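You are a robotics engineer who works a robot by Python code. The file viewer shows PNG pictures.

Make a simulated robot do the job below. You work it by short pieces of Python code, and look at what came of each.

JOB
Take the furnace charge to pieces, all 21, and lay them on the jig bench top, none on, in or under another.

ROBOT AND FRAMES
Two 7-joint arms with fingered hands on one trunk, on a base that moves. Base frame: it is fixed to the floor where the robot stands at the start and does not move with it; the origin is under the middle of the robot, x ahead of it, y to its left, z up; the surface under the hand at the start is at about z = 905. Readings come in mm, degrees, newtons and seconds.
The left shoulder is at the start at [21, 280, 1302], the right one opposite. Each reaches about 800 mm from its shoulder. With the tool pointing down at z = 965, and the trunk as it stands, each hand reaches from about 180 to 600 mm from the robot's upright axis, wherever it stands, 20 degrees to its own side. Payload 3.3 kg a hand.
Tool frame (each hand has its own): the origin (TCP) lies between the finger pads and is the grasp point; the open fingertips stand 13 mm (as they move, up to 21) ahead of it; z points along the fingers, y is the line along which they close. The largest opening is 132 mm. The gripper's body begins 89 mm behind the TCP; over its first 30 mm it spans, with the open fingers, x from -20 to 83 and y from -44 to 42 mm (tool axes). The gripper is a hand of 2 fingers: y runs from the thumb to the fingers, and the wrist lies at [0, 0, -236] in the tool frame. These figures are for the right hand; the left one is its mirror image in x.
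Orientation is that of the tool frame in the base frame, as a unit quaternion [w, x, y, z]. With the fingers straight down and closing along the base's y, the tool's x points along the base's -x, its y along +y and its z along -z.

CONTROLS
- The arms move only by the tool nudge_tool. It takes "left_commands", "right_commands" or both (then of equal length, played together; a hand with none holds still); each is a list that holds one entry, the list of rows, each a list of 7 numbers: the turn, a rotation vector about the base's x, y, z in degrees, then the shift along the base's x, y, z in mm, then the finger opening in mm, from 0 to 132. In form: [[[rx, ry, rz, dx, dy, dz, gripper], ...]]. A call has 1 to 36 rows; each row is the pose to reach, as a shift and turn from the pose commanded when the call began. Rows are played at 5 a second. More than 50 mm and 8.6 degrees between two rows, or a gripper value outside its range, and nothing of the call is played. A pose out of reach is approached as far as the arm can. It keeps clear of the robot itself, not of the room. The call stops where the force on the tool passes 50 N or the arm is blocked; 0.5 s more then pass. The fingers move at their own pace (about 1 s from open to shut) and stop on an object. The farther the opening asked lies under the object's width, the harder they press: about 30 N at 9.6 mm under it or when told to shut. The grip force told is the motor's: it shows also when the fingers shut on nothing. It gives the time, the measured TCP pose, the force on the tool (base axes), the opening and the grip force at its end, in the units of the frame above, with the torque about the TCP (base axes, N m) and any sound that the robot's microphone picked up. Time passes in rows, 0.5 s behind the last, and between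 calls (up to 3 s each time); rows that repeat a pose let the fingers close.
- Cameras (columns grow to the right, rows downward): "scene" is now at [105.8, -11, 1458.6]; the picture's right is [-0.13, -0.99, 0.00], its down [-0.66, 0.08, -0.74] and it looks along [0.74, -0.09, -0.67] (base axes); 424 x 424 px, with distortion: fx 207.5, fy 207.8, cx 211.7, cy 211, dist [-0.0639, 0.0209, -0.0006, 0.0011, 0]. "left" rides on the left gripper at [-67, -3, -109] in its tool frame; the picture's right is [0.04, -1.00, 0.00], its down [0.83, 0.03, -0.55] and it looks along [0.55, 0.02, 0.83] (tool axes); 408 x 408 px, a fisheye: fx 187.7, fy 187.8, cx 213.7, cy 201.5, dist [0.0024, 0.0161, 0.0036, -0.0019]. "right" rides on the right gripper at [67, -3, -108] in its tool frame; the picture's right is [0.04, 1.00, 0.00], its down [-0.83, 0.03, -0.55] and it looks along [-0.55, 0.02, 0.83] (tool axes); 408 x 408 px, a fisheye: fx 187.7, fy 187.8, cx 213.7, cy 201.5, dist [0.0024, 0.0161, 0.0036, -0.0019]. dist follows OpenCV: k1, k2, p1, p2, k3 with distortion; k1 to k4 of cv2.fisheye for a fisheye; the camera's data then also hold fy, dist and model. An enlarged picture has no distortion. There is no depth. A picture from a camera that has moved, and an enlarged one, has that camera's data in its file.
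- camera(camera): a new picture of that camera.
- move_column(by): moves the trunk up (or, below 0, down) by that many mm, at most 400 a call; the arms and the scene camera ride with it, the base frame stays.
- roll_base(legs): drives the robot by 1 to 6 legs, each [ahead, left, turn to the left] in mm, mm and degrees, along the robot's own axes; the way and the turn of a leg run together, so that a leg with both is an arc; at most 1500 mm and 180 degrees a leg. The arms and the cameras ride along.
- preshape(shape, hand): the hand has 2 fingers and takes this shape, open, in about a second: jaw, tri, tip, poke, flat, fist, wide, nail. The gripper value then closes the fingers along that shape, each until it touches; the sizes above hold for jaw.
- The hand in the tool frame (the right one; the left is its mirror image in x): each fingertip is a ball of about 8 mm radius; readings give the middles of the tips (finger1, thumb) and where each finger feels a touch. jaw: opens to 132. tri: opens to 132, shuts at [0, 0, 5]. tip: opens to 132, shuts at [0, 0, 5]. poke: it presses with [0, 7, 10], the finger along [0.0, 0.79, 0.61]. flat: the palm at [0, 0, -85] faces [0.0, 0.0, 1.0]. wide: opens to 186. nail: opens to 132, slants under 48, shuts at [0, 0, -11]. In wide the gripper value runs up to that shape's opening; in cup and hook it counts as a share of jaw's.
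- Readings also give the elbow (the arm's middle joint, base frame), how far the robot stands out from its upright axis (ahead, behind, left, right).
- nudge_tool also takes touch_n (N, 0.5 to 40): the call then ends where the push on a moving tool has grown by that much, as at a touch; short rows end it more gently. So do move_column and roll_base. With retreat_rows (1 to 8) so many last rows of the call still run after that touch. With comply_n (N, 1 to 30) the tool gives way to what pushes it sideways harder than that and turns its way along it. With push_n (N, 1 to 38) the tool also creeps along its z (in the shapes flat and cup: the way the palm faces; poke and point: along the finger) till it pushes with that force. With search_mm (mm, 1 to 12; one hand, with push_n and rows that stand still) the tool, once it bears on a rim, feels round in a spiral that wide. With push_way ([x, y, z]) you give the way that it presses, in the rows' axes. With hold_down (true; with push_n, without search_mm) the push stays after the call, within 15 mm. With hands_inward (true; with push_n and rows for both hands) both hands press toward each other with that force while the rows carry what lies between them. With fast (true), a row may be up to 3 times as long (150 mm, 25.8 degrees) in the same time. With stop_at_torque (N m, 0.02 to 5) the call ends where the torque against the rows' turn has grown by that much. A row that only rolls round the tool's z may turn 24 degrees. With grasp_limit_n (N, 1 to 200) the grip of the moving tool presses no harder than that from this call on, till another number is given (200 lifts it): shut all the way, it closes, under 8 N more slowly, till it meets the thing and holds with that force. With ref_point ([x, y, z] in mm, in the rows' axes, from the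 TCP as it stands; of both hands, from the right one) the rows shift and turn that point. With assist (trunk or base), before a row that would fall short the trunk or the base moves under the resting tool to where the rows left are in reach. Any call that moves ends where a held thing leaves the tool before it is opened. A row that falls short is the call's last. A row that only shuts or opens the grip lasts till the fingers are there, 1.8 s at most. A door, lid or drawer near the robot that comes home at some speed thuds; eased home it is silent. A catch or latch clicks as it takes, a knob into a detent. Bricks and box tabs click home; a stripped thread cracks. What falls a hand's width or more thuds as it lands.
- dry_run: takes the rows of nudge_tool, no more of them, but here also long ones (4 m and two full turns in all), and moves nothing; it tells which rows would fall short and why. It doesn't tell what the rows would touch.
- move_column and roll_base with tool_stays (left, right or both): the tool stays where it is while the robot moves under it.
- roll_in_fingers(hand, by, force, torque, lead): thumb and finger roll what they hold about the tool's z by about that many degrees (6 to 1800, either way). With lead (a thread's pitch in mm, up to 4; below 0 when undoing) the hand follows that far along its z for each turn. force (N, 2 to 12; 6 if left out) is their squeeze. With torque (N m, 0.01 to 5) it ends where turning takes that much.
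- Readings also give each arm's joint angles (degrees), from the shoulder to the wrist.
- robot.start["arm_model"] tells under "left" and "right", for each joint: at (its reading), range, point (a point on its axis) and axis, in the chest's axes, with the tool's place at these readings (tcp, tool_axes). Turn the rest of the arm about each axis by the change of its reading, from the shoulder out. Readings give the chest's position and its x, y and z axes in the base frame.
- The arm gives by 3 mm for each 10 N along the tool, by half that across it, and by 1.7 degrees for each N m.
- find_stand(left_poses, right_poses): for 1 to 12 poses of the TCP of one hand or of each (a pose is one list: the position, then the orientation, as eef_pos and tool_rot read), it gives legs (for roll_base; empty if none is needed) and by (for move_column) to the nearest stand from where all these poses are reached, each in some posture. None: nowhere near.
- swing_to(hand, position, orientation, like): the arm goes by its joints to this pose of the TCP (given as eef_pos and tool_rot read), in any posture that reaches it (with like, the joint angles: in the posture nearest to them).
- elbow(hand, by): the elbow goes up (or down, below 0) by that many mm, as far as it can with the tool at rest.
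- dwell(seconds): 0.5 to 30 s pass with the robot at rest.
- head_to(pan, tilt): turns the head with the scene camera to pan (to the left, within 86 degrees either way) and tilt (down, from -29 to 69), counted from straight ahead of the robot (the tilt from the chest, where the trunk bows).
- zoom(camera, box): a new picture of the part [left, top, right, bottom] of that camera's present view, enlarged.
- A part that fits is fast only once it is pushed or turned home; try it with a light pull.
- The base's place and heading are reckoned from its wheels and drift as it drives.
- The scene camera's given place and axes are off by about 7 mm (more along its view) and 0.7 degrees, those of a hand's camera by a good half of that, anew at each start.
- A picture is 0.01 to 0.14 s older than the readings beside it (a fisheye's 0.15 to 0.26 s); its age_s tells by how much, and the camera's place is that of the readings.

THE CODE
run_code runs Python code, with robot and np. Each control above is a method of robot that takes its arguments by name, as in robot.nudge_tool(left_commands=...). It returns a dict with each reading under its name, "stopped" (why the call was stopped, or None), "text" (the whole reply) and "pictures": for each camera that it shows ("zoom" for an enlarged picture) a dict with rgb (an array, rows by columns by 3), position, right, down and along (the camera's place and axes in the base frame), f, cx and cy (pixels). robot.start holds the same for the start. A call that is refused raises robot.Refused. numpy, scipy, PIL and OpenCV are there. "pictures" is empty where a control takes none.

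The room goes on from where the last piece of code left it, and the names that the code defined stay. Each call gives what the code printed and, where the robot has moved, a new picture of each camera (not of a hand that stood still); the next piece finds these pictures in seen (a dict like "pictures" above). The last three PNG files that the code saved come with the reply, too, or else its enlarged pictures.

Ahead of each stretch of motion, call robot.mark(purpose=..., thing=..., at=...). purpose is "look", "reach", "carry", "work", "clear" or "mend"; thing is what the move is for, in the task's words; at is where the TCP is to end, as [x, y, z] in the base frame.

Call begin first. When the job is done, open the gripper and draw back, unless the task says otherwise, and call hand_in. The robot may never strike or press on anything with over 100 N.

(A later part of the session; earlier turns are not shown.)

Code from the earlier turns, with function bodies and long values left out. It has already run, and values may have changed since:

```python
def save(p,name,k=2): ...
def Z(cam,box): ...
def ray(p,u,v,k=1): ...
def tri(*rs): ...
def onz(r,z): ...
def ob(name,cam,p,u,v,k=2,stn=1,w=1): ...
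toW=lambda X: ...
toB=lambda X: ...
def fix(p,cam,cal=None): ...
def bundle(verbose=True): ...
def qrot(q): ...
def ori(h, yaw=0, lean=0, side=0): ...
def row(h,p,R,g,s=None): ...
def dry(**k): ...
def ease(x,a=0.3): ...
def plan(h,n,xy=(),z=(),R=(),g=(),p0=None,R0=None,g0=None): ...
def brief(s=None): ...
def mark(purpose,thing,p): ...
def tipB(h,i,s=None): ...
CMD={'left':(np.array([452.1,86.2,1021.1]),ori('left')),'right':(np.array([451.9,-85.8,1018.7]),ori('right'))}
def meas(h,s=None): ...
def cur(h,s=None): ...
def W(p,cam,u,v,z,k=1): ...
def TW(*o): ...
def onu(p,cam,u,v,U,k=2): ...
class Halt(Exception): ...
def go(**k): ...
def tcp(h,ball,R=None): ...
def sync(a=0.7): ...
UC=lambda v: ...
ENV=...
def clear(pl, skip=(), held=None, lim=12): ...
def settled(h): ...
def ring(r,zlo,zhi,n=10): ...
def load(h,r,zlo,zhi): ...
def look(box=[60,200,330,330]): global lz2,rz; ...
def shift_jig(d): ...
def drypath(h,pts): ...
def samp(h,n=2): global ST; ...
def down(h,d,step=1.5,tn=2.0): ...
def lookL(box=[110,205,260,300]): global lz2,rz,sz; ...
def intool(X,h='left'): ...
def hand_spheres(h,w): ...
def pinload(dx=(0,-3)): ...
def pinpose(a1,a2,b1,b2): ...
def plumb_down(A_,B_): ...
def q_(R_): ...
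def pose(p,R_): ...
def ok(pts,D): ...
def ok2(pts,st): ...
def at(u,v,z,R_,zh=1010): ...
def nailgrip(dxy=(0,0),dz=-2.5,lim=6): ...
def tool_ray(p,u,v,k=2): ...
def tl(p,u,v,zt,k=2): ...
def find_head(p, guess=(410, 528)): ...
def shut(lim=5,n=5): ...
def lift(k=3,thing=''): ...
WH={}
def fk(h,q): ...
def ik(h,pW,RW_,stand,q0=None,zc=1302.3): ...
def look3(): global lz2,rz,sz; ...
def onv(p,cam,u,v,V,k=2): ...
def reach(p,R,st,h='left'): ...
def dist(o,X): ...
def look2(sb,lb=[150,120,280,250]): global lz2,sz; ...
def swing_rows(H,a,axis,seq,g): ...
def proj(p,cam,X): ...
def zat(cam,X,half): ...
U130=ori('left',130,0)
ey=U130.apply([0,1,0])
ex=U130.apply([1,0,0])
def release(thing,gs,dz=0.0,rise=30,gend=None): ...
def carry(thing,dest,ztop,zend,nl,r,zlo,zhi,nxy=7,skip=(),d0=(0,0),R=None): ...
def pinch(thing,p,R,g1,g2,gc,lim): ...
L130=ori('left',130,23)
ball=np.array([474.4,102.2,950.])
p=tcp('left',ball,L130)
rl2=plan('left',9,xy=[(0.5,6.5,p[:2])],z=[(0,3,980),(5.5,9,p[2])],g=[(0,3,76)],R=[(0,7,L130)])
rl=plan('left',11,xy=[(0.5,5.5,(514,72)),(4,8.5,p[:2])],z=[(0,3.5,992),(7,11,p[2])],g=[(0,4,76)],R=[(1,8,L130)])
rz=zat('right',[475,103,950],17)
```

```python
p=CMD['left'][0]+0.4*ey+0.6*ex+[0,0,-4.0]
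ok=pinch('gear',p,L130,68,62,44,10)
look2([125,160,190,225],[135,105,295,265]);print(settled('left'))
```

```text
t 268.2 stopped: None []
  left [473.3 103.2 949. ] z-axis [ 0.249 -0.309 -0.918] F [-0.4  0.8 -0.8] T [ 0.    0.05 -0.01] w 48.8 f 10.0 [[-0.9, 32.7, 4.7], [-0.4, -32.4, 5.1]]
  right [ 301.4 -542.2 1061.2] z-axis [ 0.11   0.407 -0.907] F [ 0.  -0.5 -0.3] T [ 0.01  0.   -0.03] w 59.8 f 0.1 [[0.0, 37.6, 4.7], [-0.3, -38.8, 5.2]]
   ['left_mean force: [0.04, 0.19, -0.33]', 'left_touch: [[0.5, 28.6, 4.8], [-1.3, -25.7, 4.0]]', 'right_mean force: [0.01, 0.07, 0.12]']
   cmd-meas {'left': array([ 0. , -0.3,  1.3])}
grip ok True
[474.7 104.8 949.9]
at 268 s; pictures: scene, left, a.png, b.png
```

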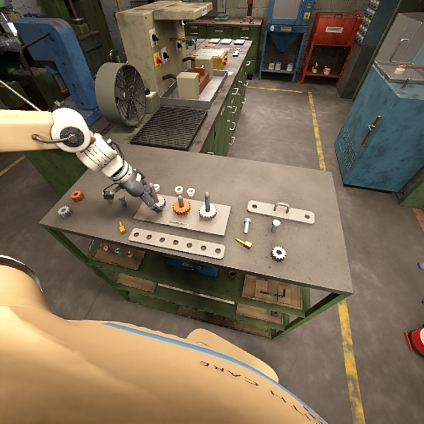

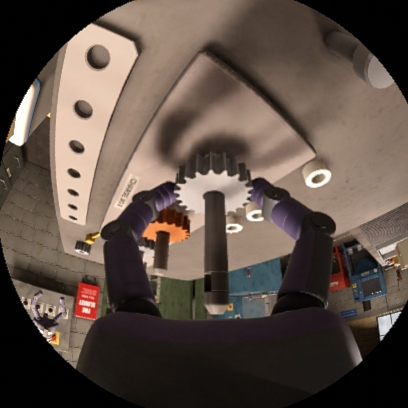

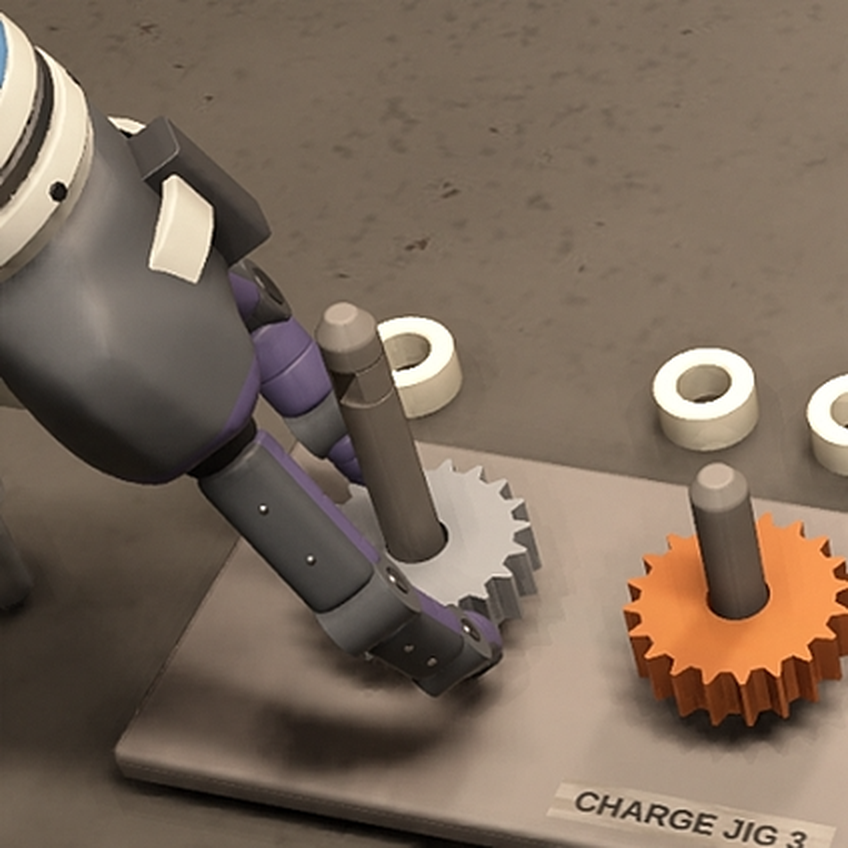

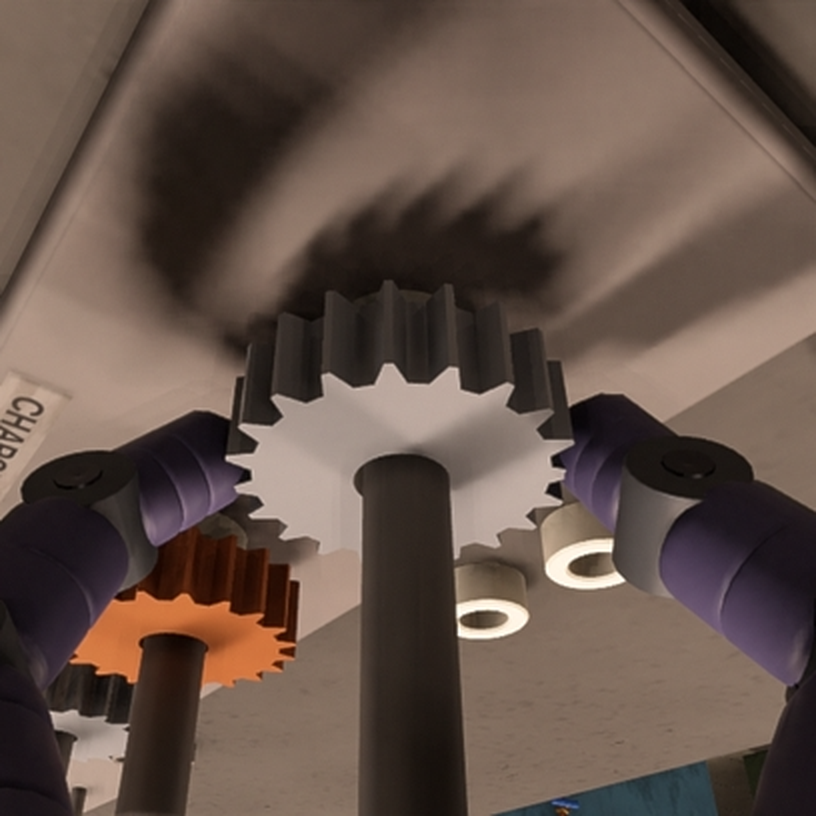

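```python
c=CMD['left'][0].copy()
rl=plan('left',10,xy=[(0,1.5,(c-0.5*ey)[:2])],z=[(0,10,c[2]+100)])
mark('carry','gear',rl[-1][0])
s=go(left=rl)
look2([115,135,195,215],[135,105,295,265]);print(settled('left'))
```

```text
t 270.5 stopped: None []
  left [ 474.1  104.6 1048.3] z-axis [ 0.249 -0.309 -0.918] F [ 0.1  0.1 -2.3] T [0.03 0.01 0.  ] w 48.9 f 9.2 [[-0.9, 32.7, 4.7], [-0.4, -32.4, 5.1]]
  right [ 301.6 -542.3 1061.2] z-axis [ 0.11   0.407 -0.907] F [0.4 0.7 0.6] T [-0.    0.01  0.02] w 59.8 f 0.1 [[0.0, 37.6, 4.7], [-0.3, -38.8, 5.2]]
   ['left_touch: [[0.7, 28.1, 4.6], [-0.7, -25.3, 4.6]]']
   cmd-meas {'left': array([-0.4, -1.4,  2. ])}
[ 474.6  106.1 1048.6]
at 271 s; pictures: scene, left, a.png, b.png
```

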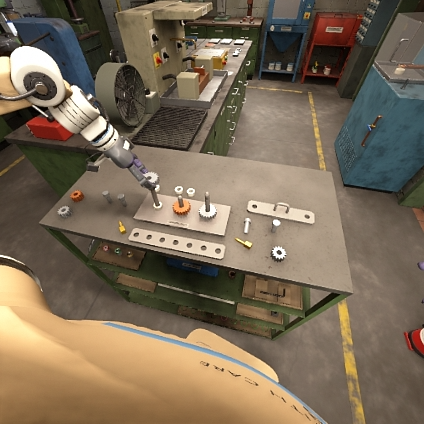

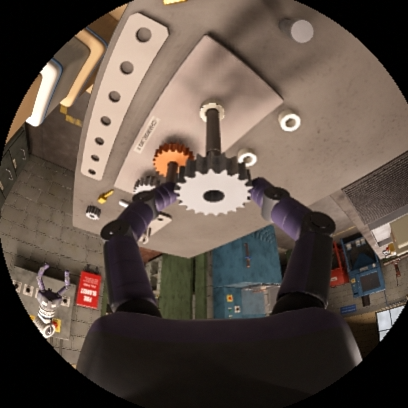

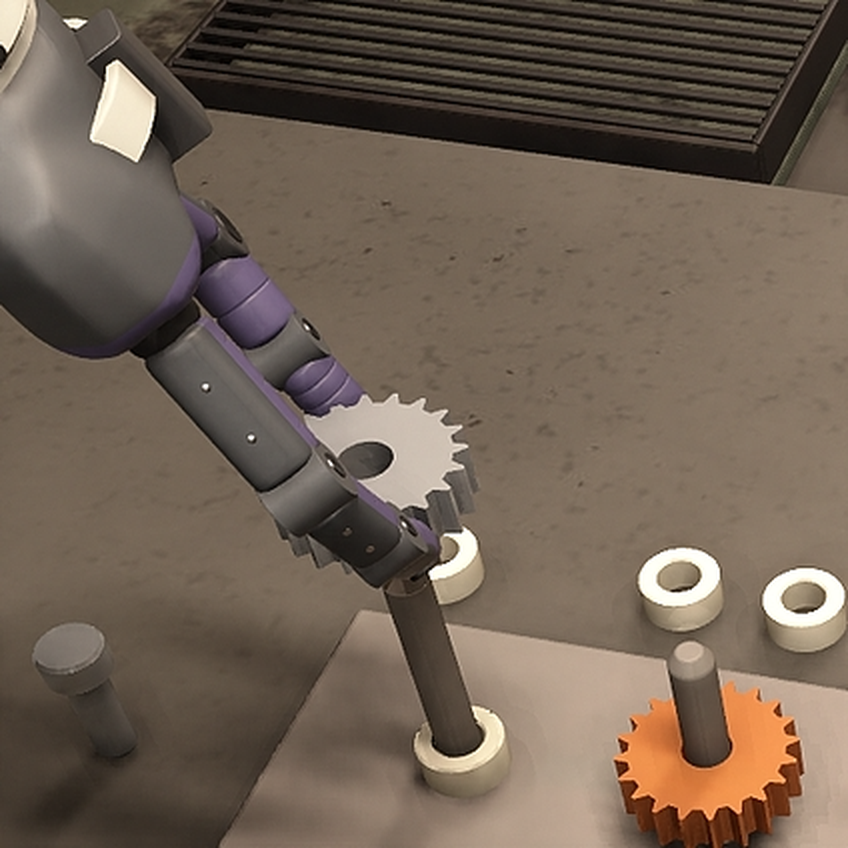

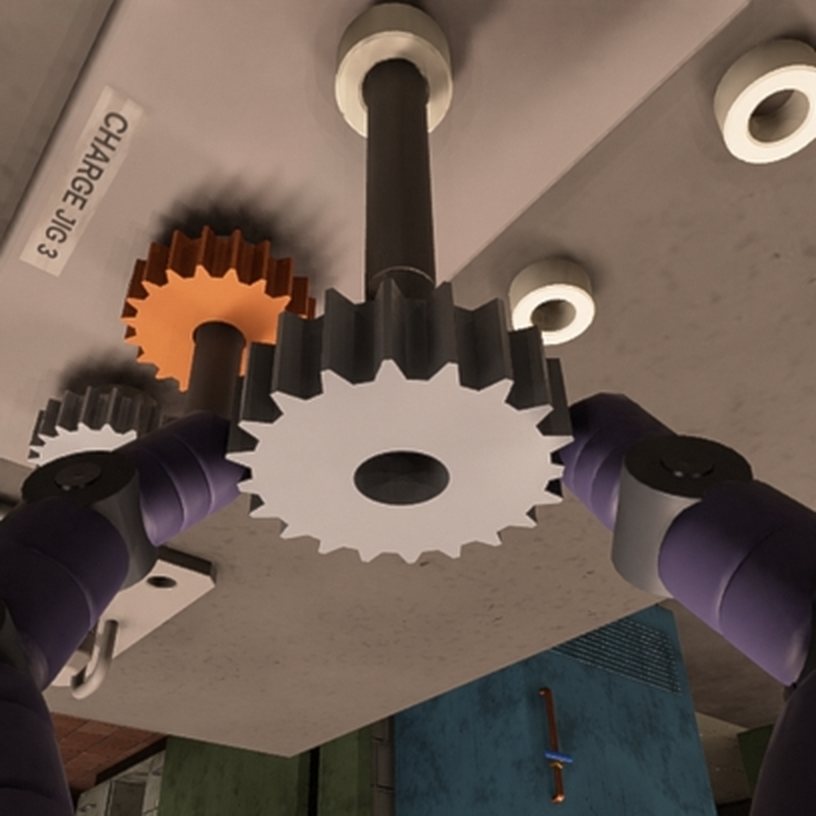

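```python
ENV.pop('GL',None);WH['left']=54
def place(thing,ball_xy,zend,r,zlo,zhi,n=11):
    R=CMD['left'][1];d=tcp('left',[*ball_xy,0],R)[:2]
    rl=plan('left',n,xy=[(0,n-4,d)],z=[(2,n-1.5,zend+5),(n-2.5,n,zend)])
    clear({'left':rl},held={'left':load('left',r,zlo,zhi)},lim=8)
    mark('carry',thing,rl[-1][0]);return go(left=rl)
s=place('gear',(584,219),920.6,29.5,-9,7.5,n=12)
look2([120,155,185,220],[135,105,295,265]);print(settled('left'))
```

```text
{('left', 'bench'): (2.2, 12), ('left', 'postL'): (7.5, 3), ('left-load', 'bench'): (2.0, 12), ('hands', ''): (617.2, 1)}
t 273.4 stopped: None []
  left [585.1 223.5 919.9] z-axis [ 0.252 -0.308 -0.918] F [-0.4 -1.1  0.7] T [ 0.07 -0.01  0.01] w 48.9 f 9.3 [[-0.9, 32.7, 4.7], [-0.4, -32.4, 5.1]]
  right [ 301.4 -542.2 1061.3] z-axis [ 0.11   0.407 -0.907] F [-0.  -0.2  0.2] T [ 0.04  0.   -0.01] w 59.8 f 0.1 [[0.0, 37.6, 4.7], [-0.3, -38.8, 5.2]]
   ['left_touch: [[0.2, 28.1, 4.8], [-0.9, -27.6, 6.1]]']
   cmd-meas {'left': array([-2.2, -3.1,  0.7])}
[585.  224.8 922.1]
at 273 s; pictures: scene, left, a.png, b.png
```

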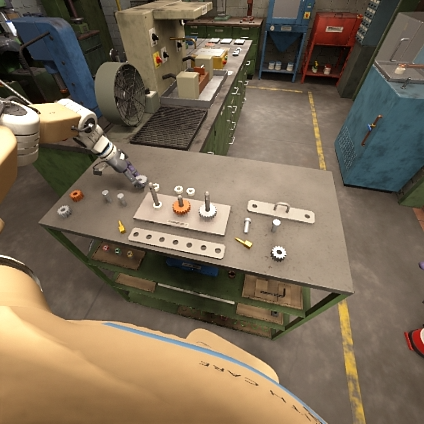

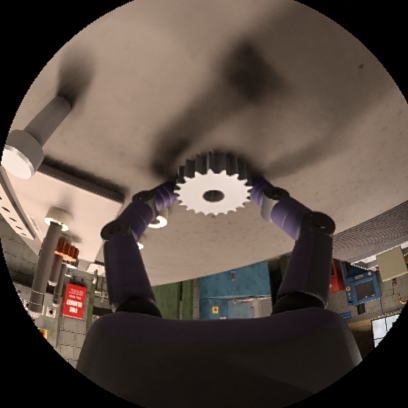

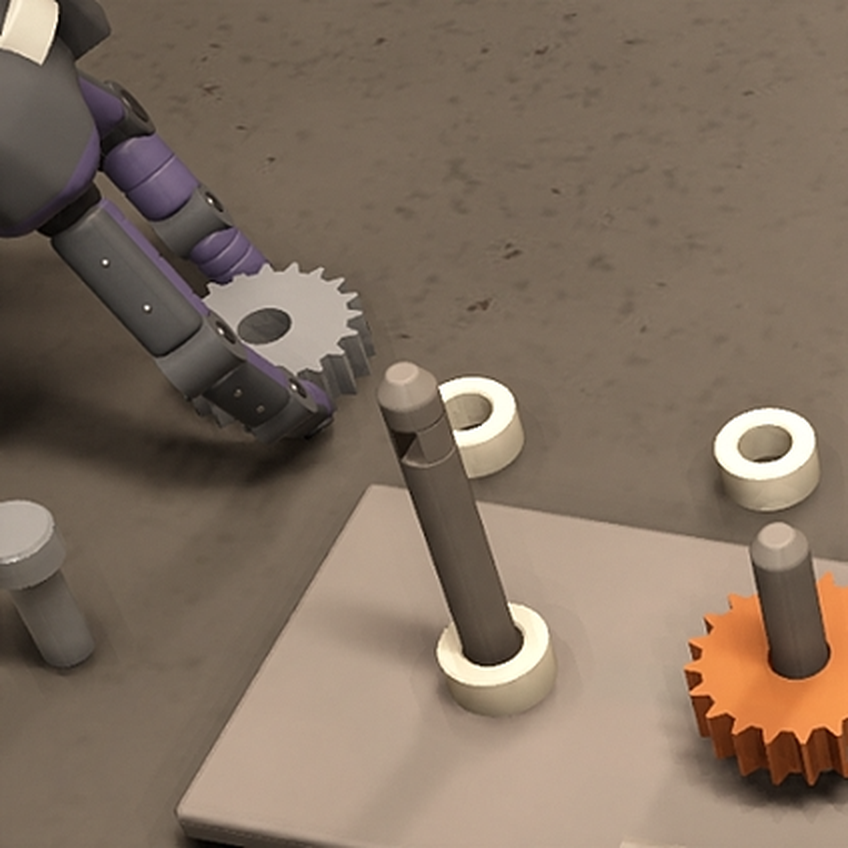

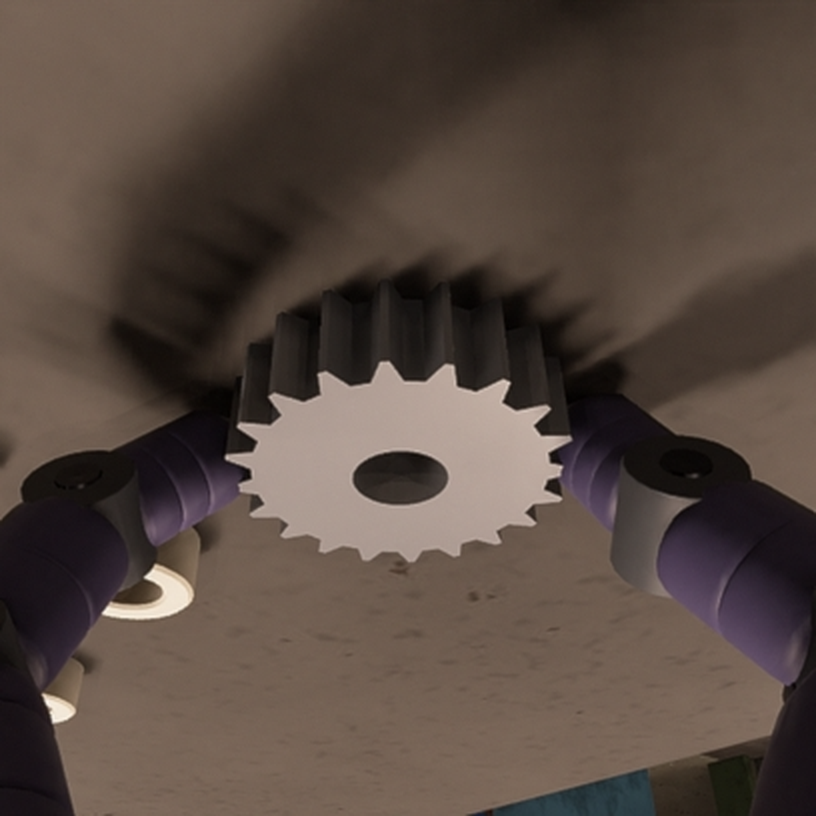

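```python
release('gear',(54,60,67),dz=-0.4,gend=68,rise=34)
ENV['oGL']=('c',586,223,29.5,905,922)
ball=np.array([474.6,102.0,937.5]);p=tcp('left',ball,L130)
rl=plan('left',11,xy=[(0,5.5,(452,140)),(4.3,8.5,p[:2])],z=[(0,3,985),(5.5,11,p[2])],g=[(3,9,46)])
clear({'left':rl},lim=16)
mark('reach','spacer',p)
go(left=rl)
rz=zat('right',[475,103,935],17);save(rz,'c.png',2)
look2([125,165,185,225]);print(settled('left'))
```

```text
t 276.8 stopped: None []
  left [583.8 221.8 954.1] z-axis [ 0.252 -0.308 -0.918] F [-0.6 -0.6 -0.5] T [-0.01 -0.    0.  ] w 68.9 f 0.0 [[0.4, 41.7, 5.5], [-0.3, -43.3, 4.8]]
  right [ 301.4 -542.1 1061.3] z-axis [ 0.11   0.407 -0.907] F [-0.4 -0.1  0.1] T [-0.02  0.   -0.01] w 59.8 f 0.3 [[0.0, 37.6, 4.7], [-0.3, -38.8, 5.2]]
   cmd-meas {'left': array([-1. , -1.4,  0.9])}
{('left', 'base'): (6.4, 11), ('left', 'postL'): (13.1, 9), ('left', 'sL'): (6.1, 11), ('hands', ''): (617.8, 8)}
t 279.3 stopped: None []
  left [473.  105.9 939.6] z-axis [ 0.248 -0.307 -0.919] F [0.1 0.2 0.2] T [ 0.01 -0.02  0.01] w 45.4 f 0.0 [[0.1, 30.8, 6.4], [0.0, -30.6, 4.4]]
  right [ 301.4 -542.4 1061.2] z-axis [ 0.11   0.407 -0.907] F [ 0.4  0.8 -0.4] T [ 0.    0.05 -0.01] w 59.8 f 0.1 [[0.0, 37.6, 4.7], [-0.3, -38.8, 5.2]]
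   cmd-meas {'left': array([ 0.4, -2.5,  2.2])}
[472.8 107.9 941.2]
at 279 s; pictures: scene, left, c.png, a.png, b.png
```

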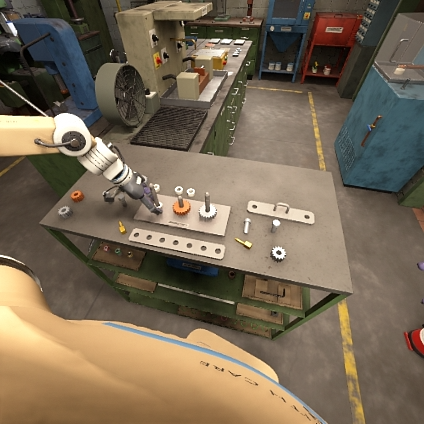

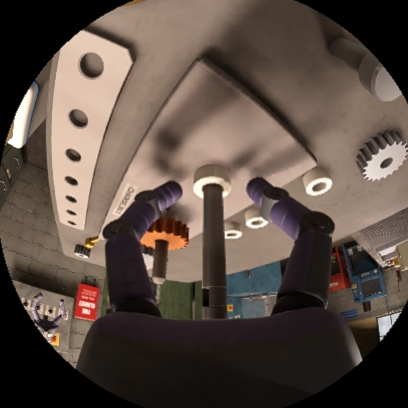

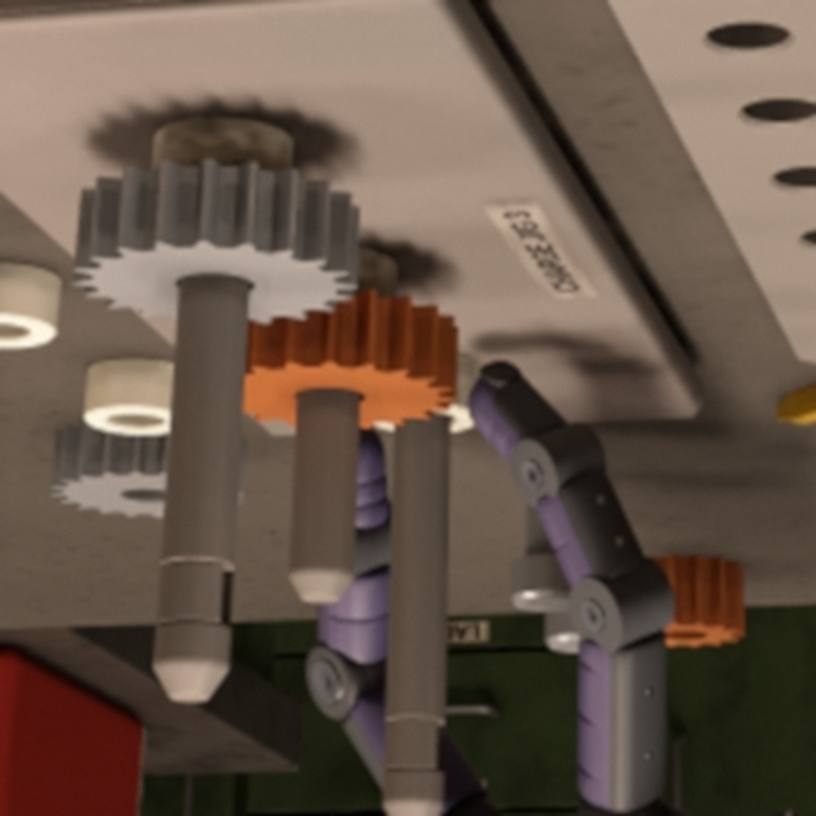

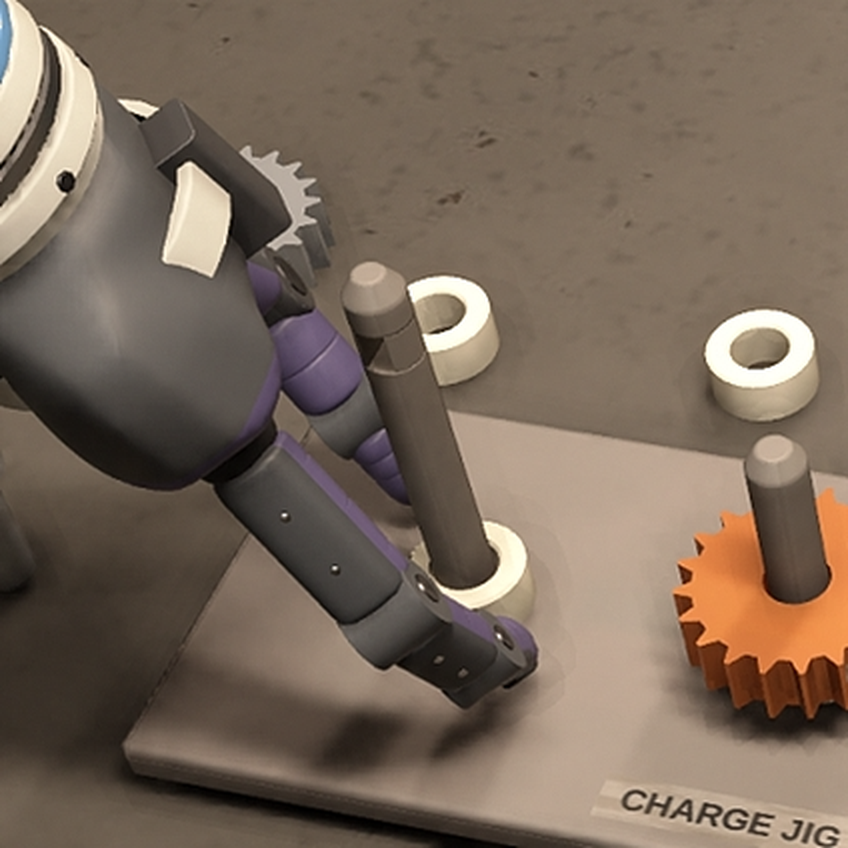

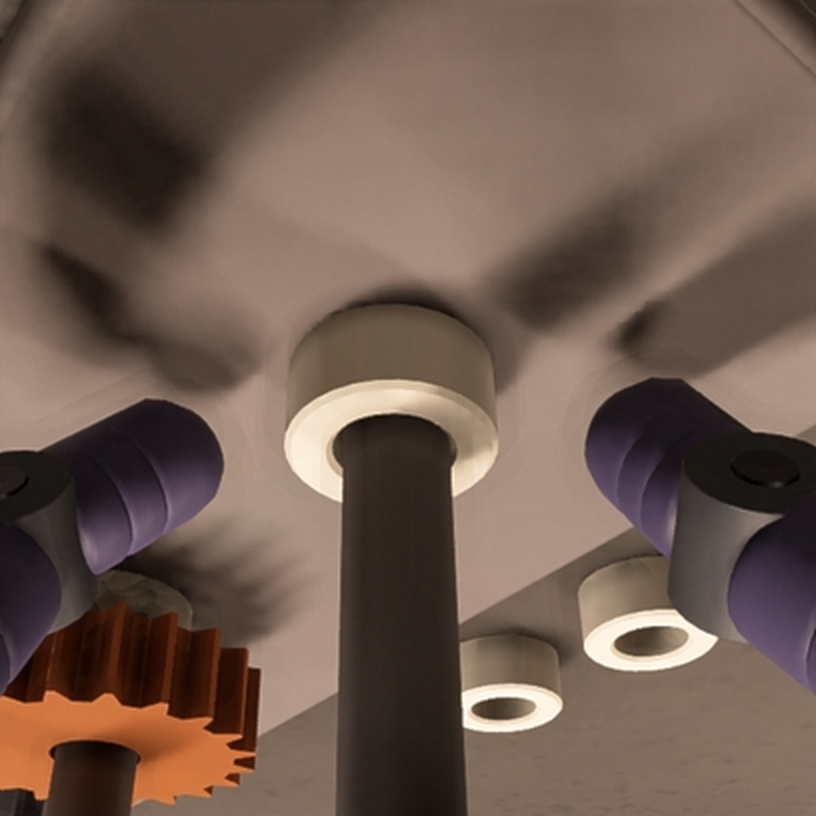

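```python
p=CMD['left'][0]+1.7*ey-0.2*ex+[0,0,-3.0]
ok=pinch('spacer',p,L130,40,35,22,3)
look2([125,165,185,225]);print(settled('left'))
```

```text
t 281.5 stopped: None []
  left [472.3 104.3 939.2] z-axis [ 0.252 -0.308 -0.918] F [-0.1  1.4  0.7] T [-0.06 -0.01  0.  ] w 22.9 f 2.8 [[-0.9, 20.7, 5.1], [-0.1, -21.5, 5.0]]
  right [ 301.5 -542.2 1061.2] z-axis [ 0.11   0.407 -0.907] F [-0.5  0.6 -0.2] T [ 0.02 -0.03 -0.02] w 59.8 f 0.0 [[0.0, 37.6, 4.7], [-0.3, -38.8, 5.2]]
   ['left_mean force: [0.65, 0.36, -0.01]', 'left_touch: [[1.0, 14.8, 5.4], [-1.3, -13.9, 4.9]]', 'right_mean force: [-0.01, 0.24, 0.2]']
   cmd-meas {'left': array([-0.3, -1.8, -0.4])}
grip ok True
[471.5 105.3 938.2]
at 282 s; pictures: scene, left, a.png, b.png
```

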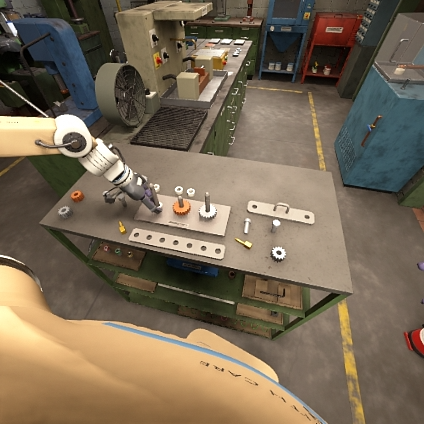

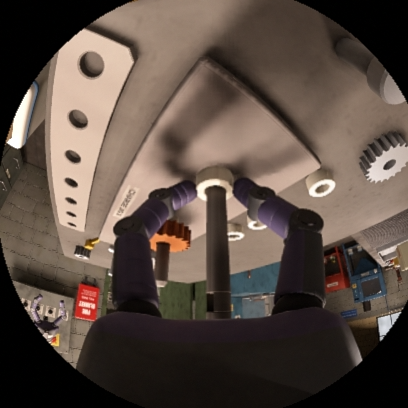

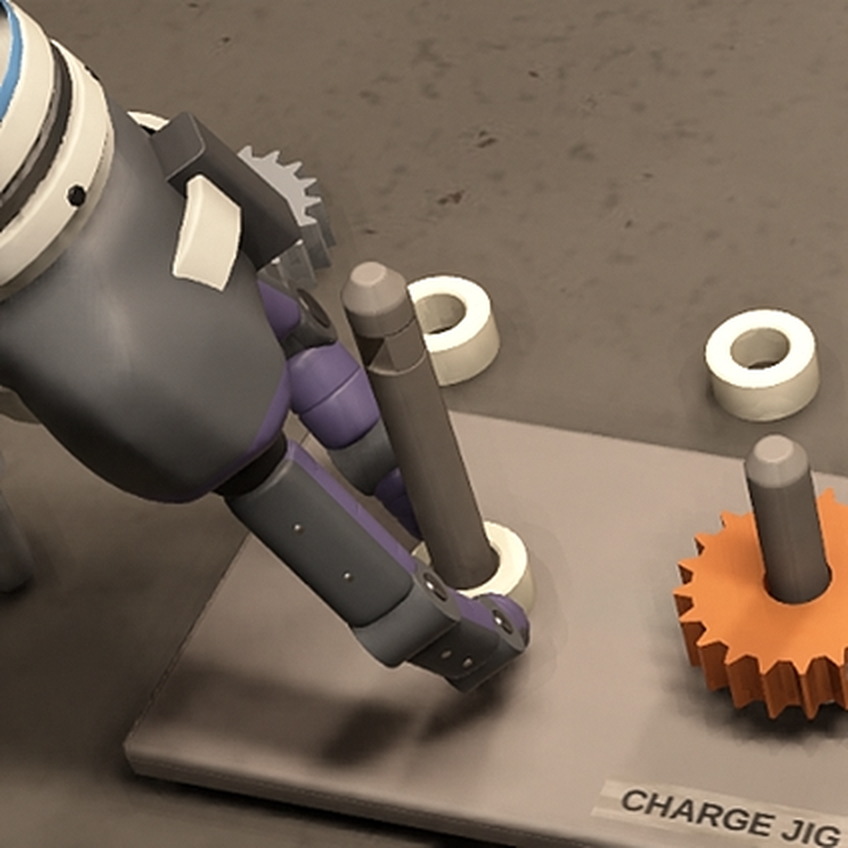

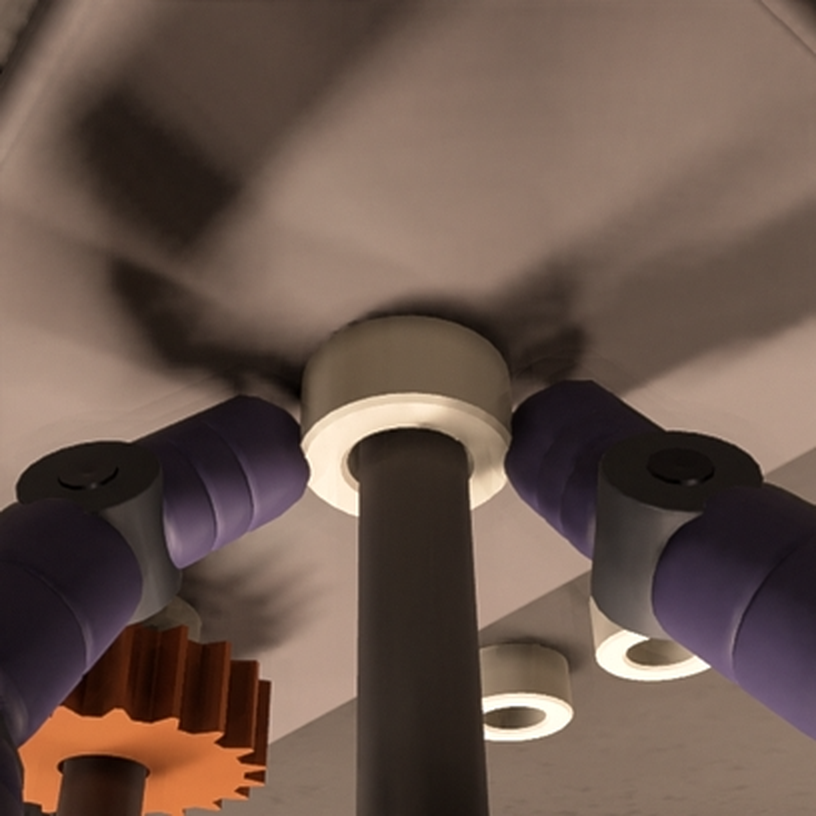

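```python
p=CMD['left'][0]-0.6*ey+[0,0,-1.4]
mark('reach','spacer',p)
s=go(left=[(p,L130,22),(p,L130,22)])
look2([125,165,185,225]);print(settled('left'))
```

```text
t 282.4 stopped: None []
  left [472.3 105.2 937.1] z-axis [ 0.249 -0.309 -0.918] F [-1.7  0.3  2.9] T [-0.06  0.02  0.  ] w 23.1 f 3.3 [[-0.9, 20.7, 5.1], [0.8, -20.5, 4.9]]
  right [ 301.3 -542.5 1061.1] z-axis [ 0.11   0.407 -0.907] F [0.4 0.2 0.7] T [0.04 0.01 0.02] w 59.8 f 0.1 [[0.0, 37.6, 4.7], [-0.3, -38.8, 5.2]]
   ['left_touch: [[1.4, 14.1, 6.2], [-0.9, -13.0, 5.7]]']
   cmd-meas {'left': array([ 0.2, -2.3,  0.3])}
[473.  105.7 937.6]
at 282 s; pictures: scene, a.png, b.png
```

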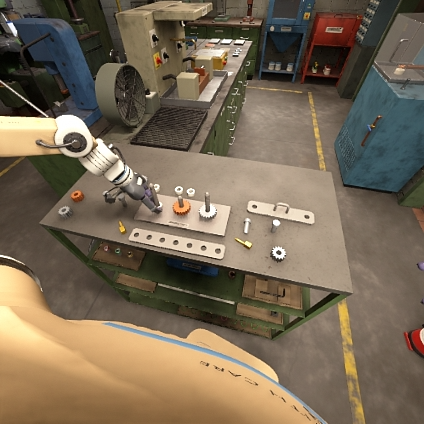

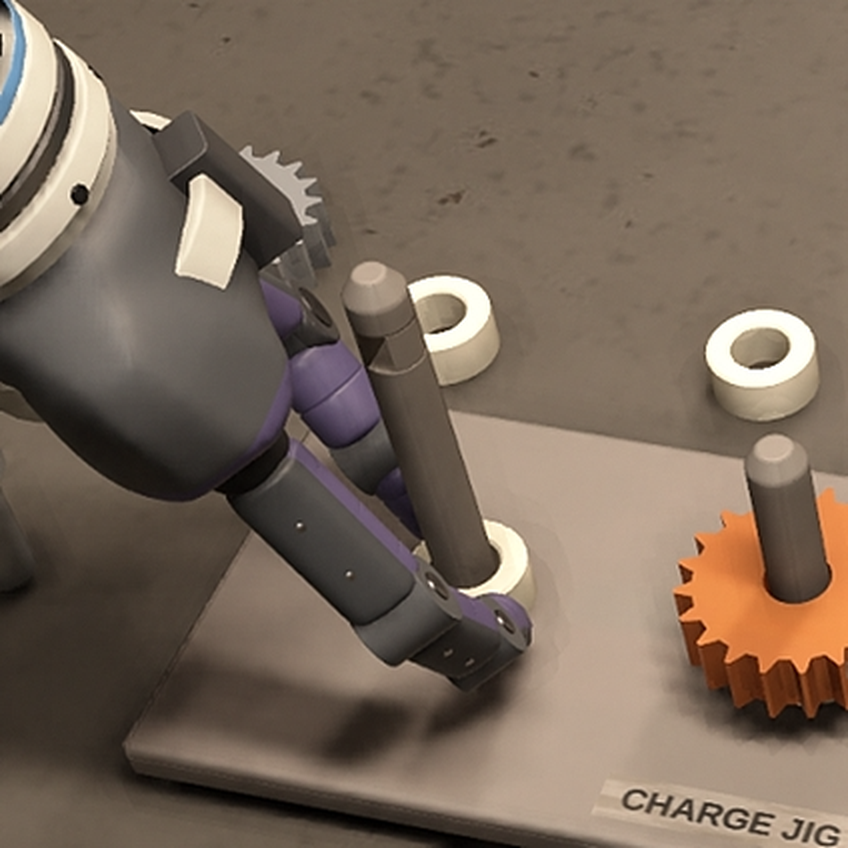

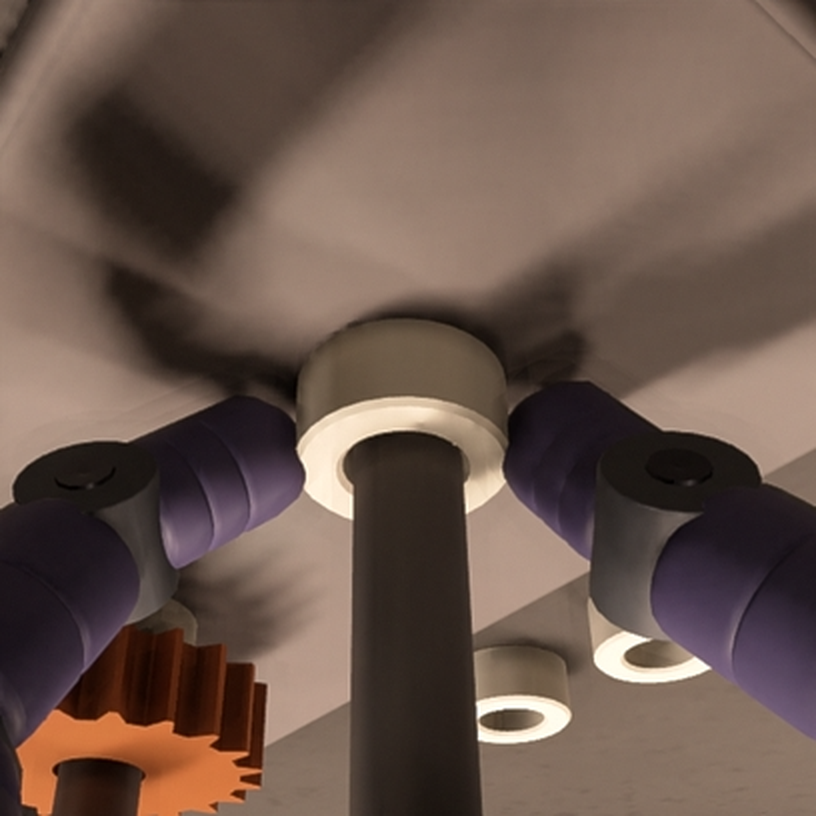

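```python
c=CMD['left'][0].copy()
rl=plan('left',12,z=[(0,12,c[2]+113)])
mark('carry','spacer',rl[-1][0])
s=go(left=rl)
look2([115,135,195,215]);print(settled('left'))
```

```text
t 285.2 stopped: None []
  left [ 471.5  104.3 1049.7] z-axis [ 0.252 -0.308 -0.918] F [ 0.2 -0.1 -0.7] T [0.04 0.02 0.01] w 22.9 f 2.6 [[0.8, 19.8, 6.0], [0.8, -20.5, 4.9]]
  right [ 301.4 -542.2 1061.2] z-axis [ 0.11   0.407 -0.907] F [ 0.4  0.4 -0.6] T [ 0.01 -0.01 -0.03] w 59.8 f 0.1 [[0.0, 37.6, 4.7], [-0.3, -38.8, 5.2]]
   ['left_touch: [[0.6, 13.8, 6.2], [-1.0, -13.4, 5.3]]']
   cmd-meas {'left': array([ 1. , -1.5,  0.7])}
[ 473.9  105.5 1050.5]
at 285 s; pictures: scene, left, a.png, b.png
```

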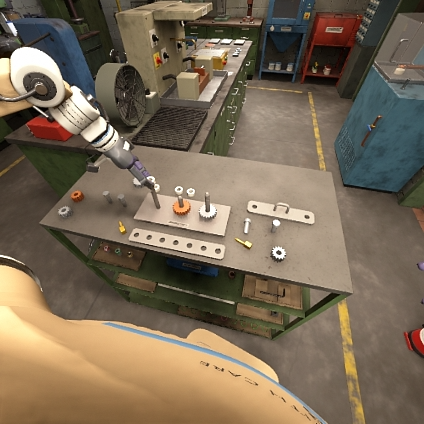

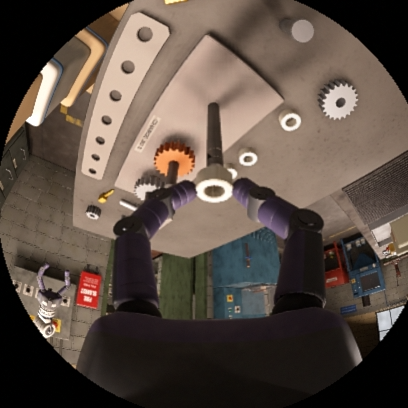

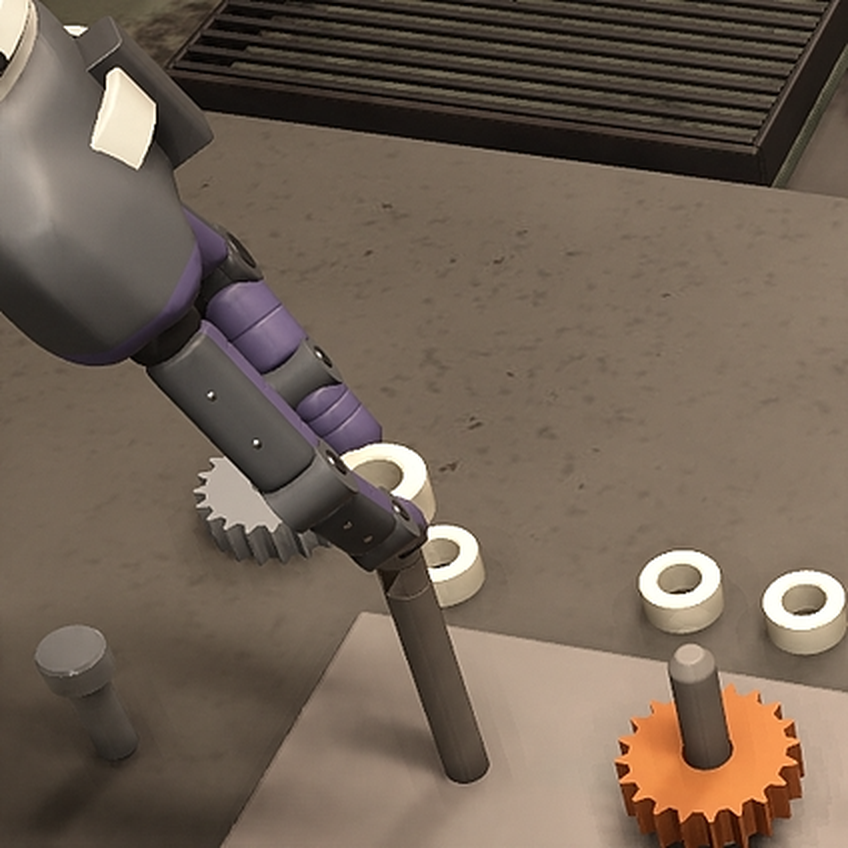

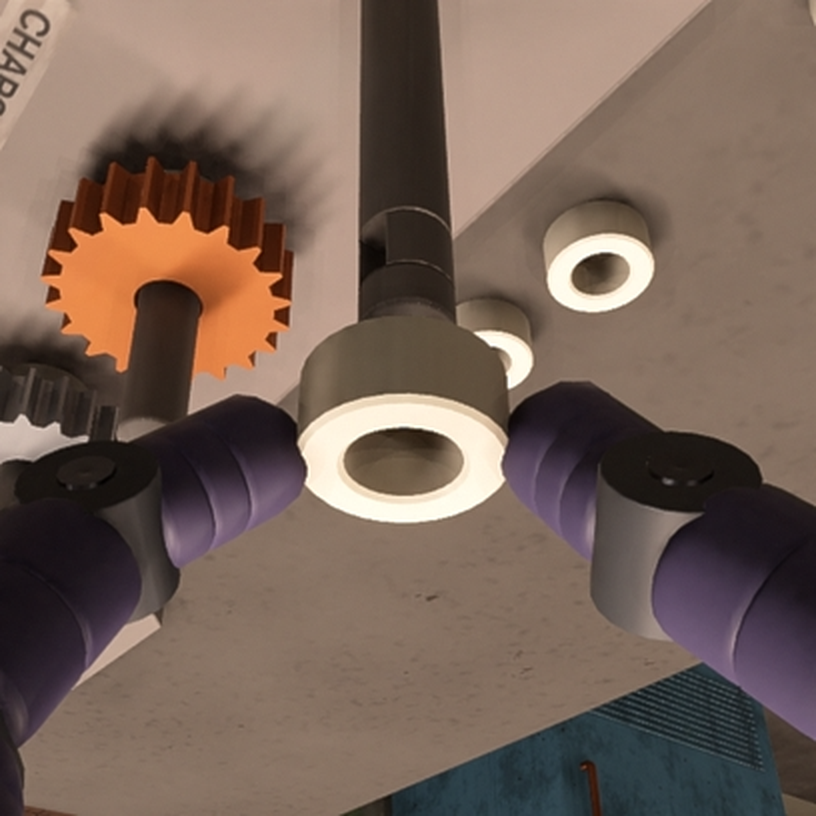

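```python
ENV.pop('sL',None);WH['left']=27
s=place('spacer',(616,120),921.2,14.7,-11,1.7,n=11)
look2([135,150,200,215]);print(settled('left'))
```

```text
{('left', 'bench'): (2.8, 11), ('left-load', 'bench'): (0.6, 11), ('hands', ''): (619.8, 1)}
t 287.8 stopped: None []
  left [616.9 123.2 920.9] z-axis [ 0.251 -0.31  -0.917] F [ 0.1 -0.7  2.8] T [0.   0.02 0.02] w 24.7 f 2.9 [[-0.4, 19.8, 5.0], [0.8, -20.5, 4.9]]
  right [ 301.2 -542.8 1061.1] z-axis [ 0.11   0.407 -0.907] F [-0.4 -0.2  0.1] T [ 0.02  0.01 -0.05] w 59.8 f 0.0 [[0.0, 37.6, 4.7], [-0.3, -38.8, 5.2]]
   ['left_touch: [[0.2, 14.2, 5.1], [-0.5, -13.4, 4.8]]']
   cmd-meas {'left': array([-2.1, -1.8,  0.3])}
[619.4 125.1 922.1]
at 288 s; pictures: scene, left, a.png, b.png
```

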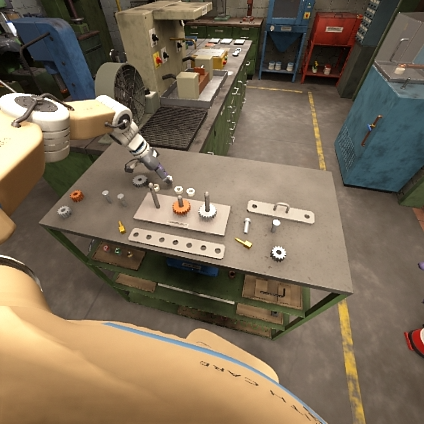

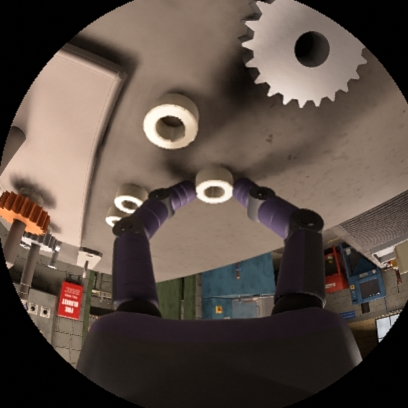

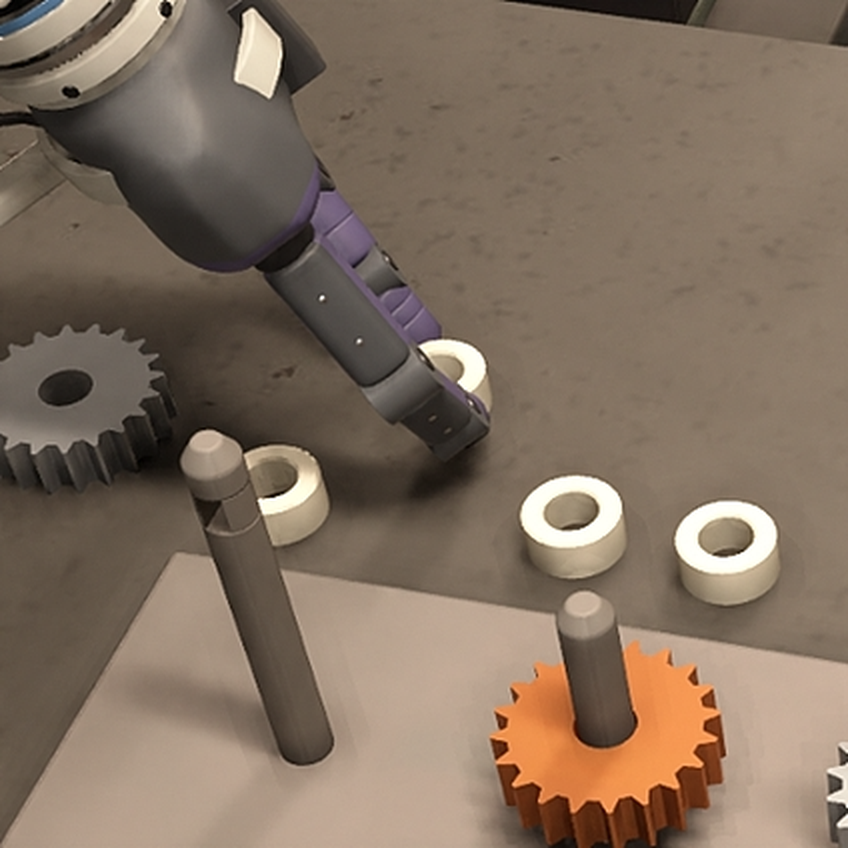

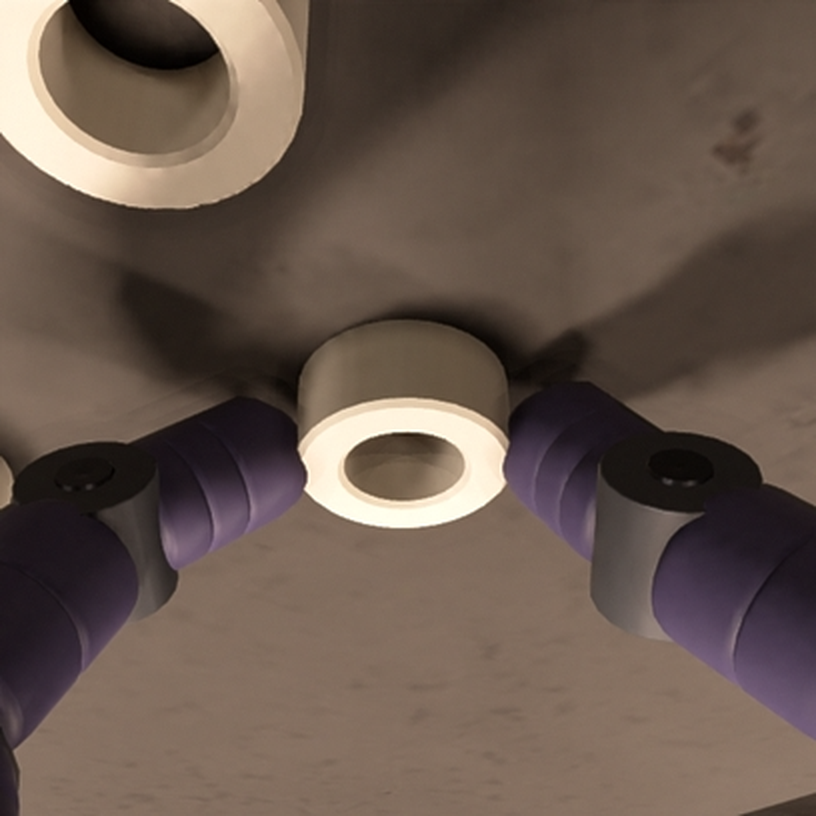

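```python
release('spacer',(30,37),dz=-0.6,gend=42)
ENV['osL']=('c',619,123,14.7,905,918.3)
ball=np.array([474.2,16.6,949.]);p=tcp('left',ball,L130)
rl=plan('left',12,xy=[(0.3,8,p[:2])],z=[(0,4,1014),(7,12,p[2])],g=[(0,6,76)])
clear({'left':rl},lim=16)
mark('reach','gear',p)
go(left=rl)
look2([150,170,215,235],[135,105,295,265]);print(settled('left'))
```

```text
t 290.5 stopped: None []
  left [613.7 123.8 951.6] z-axis [ 0.252 -0.308 -0.918] F [ 0.6 -1.   1.1] T [-0.   -0.02 -0.01] w 42.1 f 0.1 [[0.4, 28.8, 5.0], [-0.8, -29.4, 4.8]]
  right [ 301.4 -542.4 1061.2] z-axis [ 0.11   0.407 -0.907] F [ 0.2  1.1 -0.2] T [-0.06 -0.05  0.  ] w 59.8 f 0.0 [[0.0, 37.6, 4.7], [-0.3, -38.8, 5.2]]
   cmd-meas {'left': array([ 1.1, -2.4,  0.2])}
{('left', 'postM'): (7.9, 6), ('left', 'GM'): (6.0, 12), ('hands', ''): (528.8, 8)}
t 293.8 stopped: None []
  left [474.5  21.4 952.1] z-axis [ 0.252 -0.308 -0.918] F [ 0.  -0.1  0.7] T [-0.04  0.01  0.02] w 75.2 f 0.0 [[0.1, 45.8, 5.6], [-0.1, -45.6, 4.4]]
  right [ 301.4 -542.6 1061.1] z-axis [ 0.11   0.407 -0.907] F [ 0.8 -0.7 -0.3] T [0.02 0.03 0.01] w 59.8 f 0.1 [[0.0, 37.6, 4.7], [-0.3, -38.8, 5.2]]
   cmd-meas {'left': array([-1.5, -3.3,  1.2])}
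[474.8  23.  954.4]
at 294 s; pictures: scene, left, a.png, b.png
```

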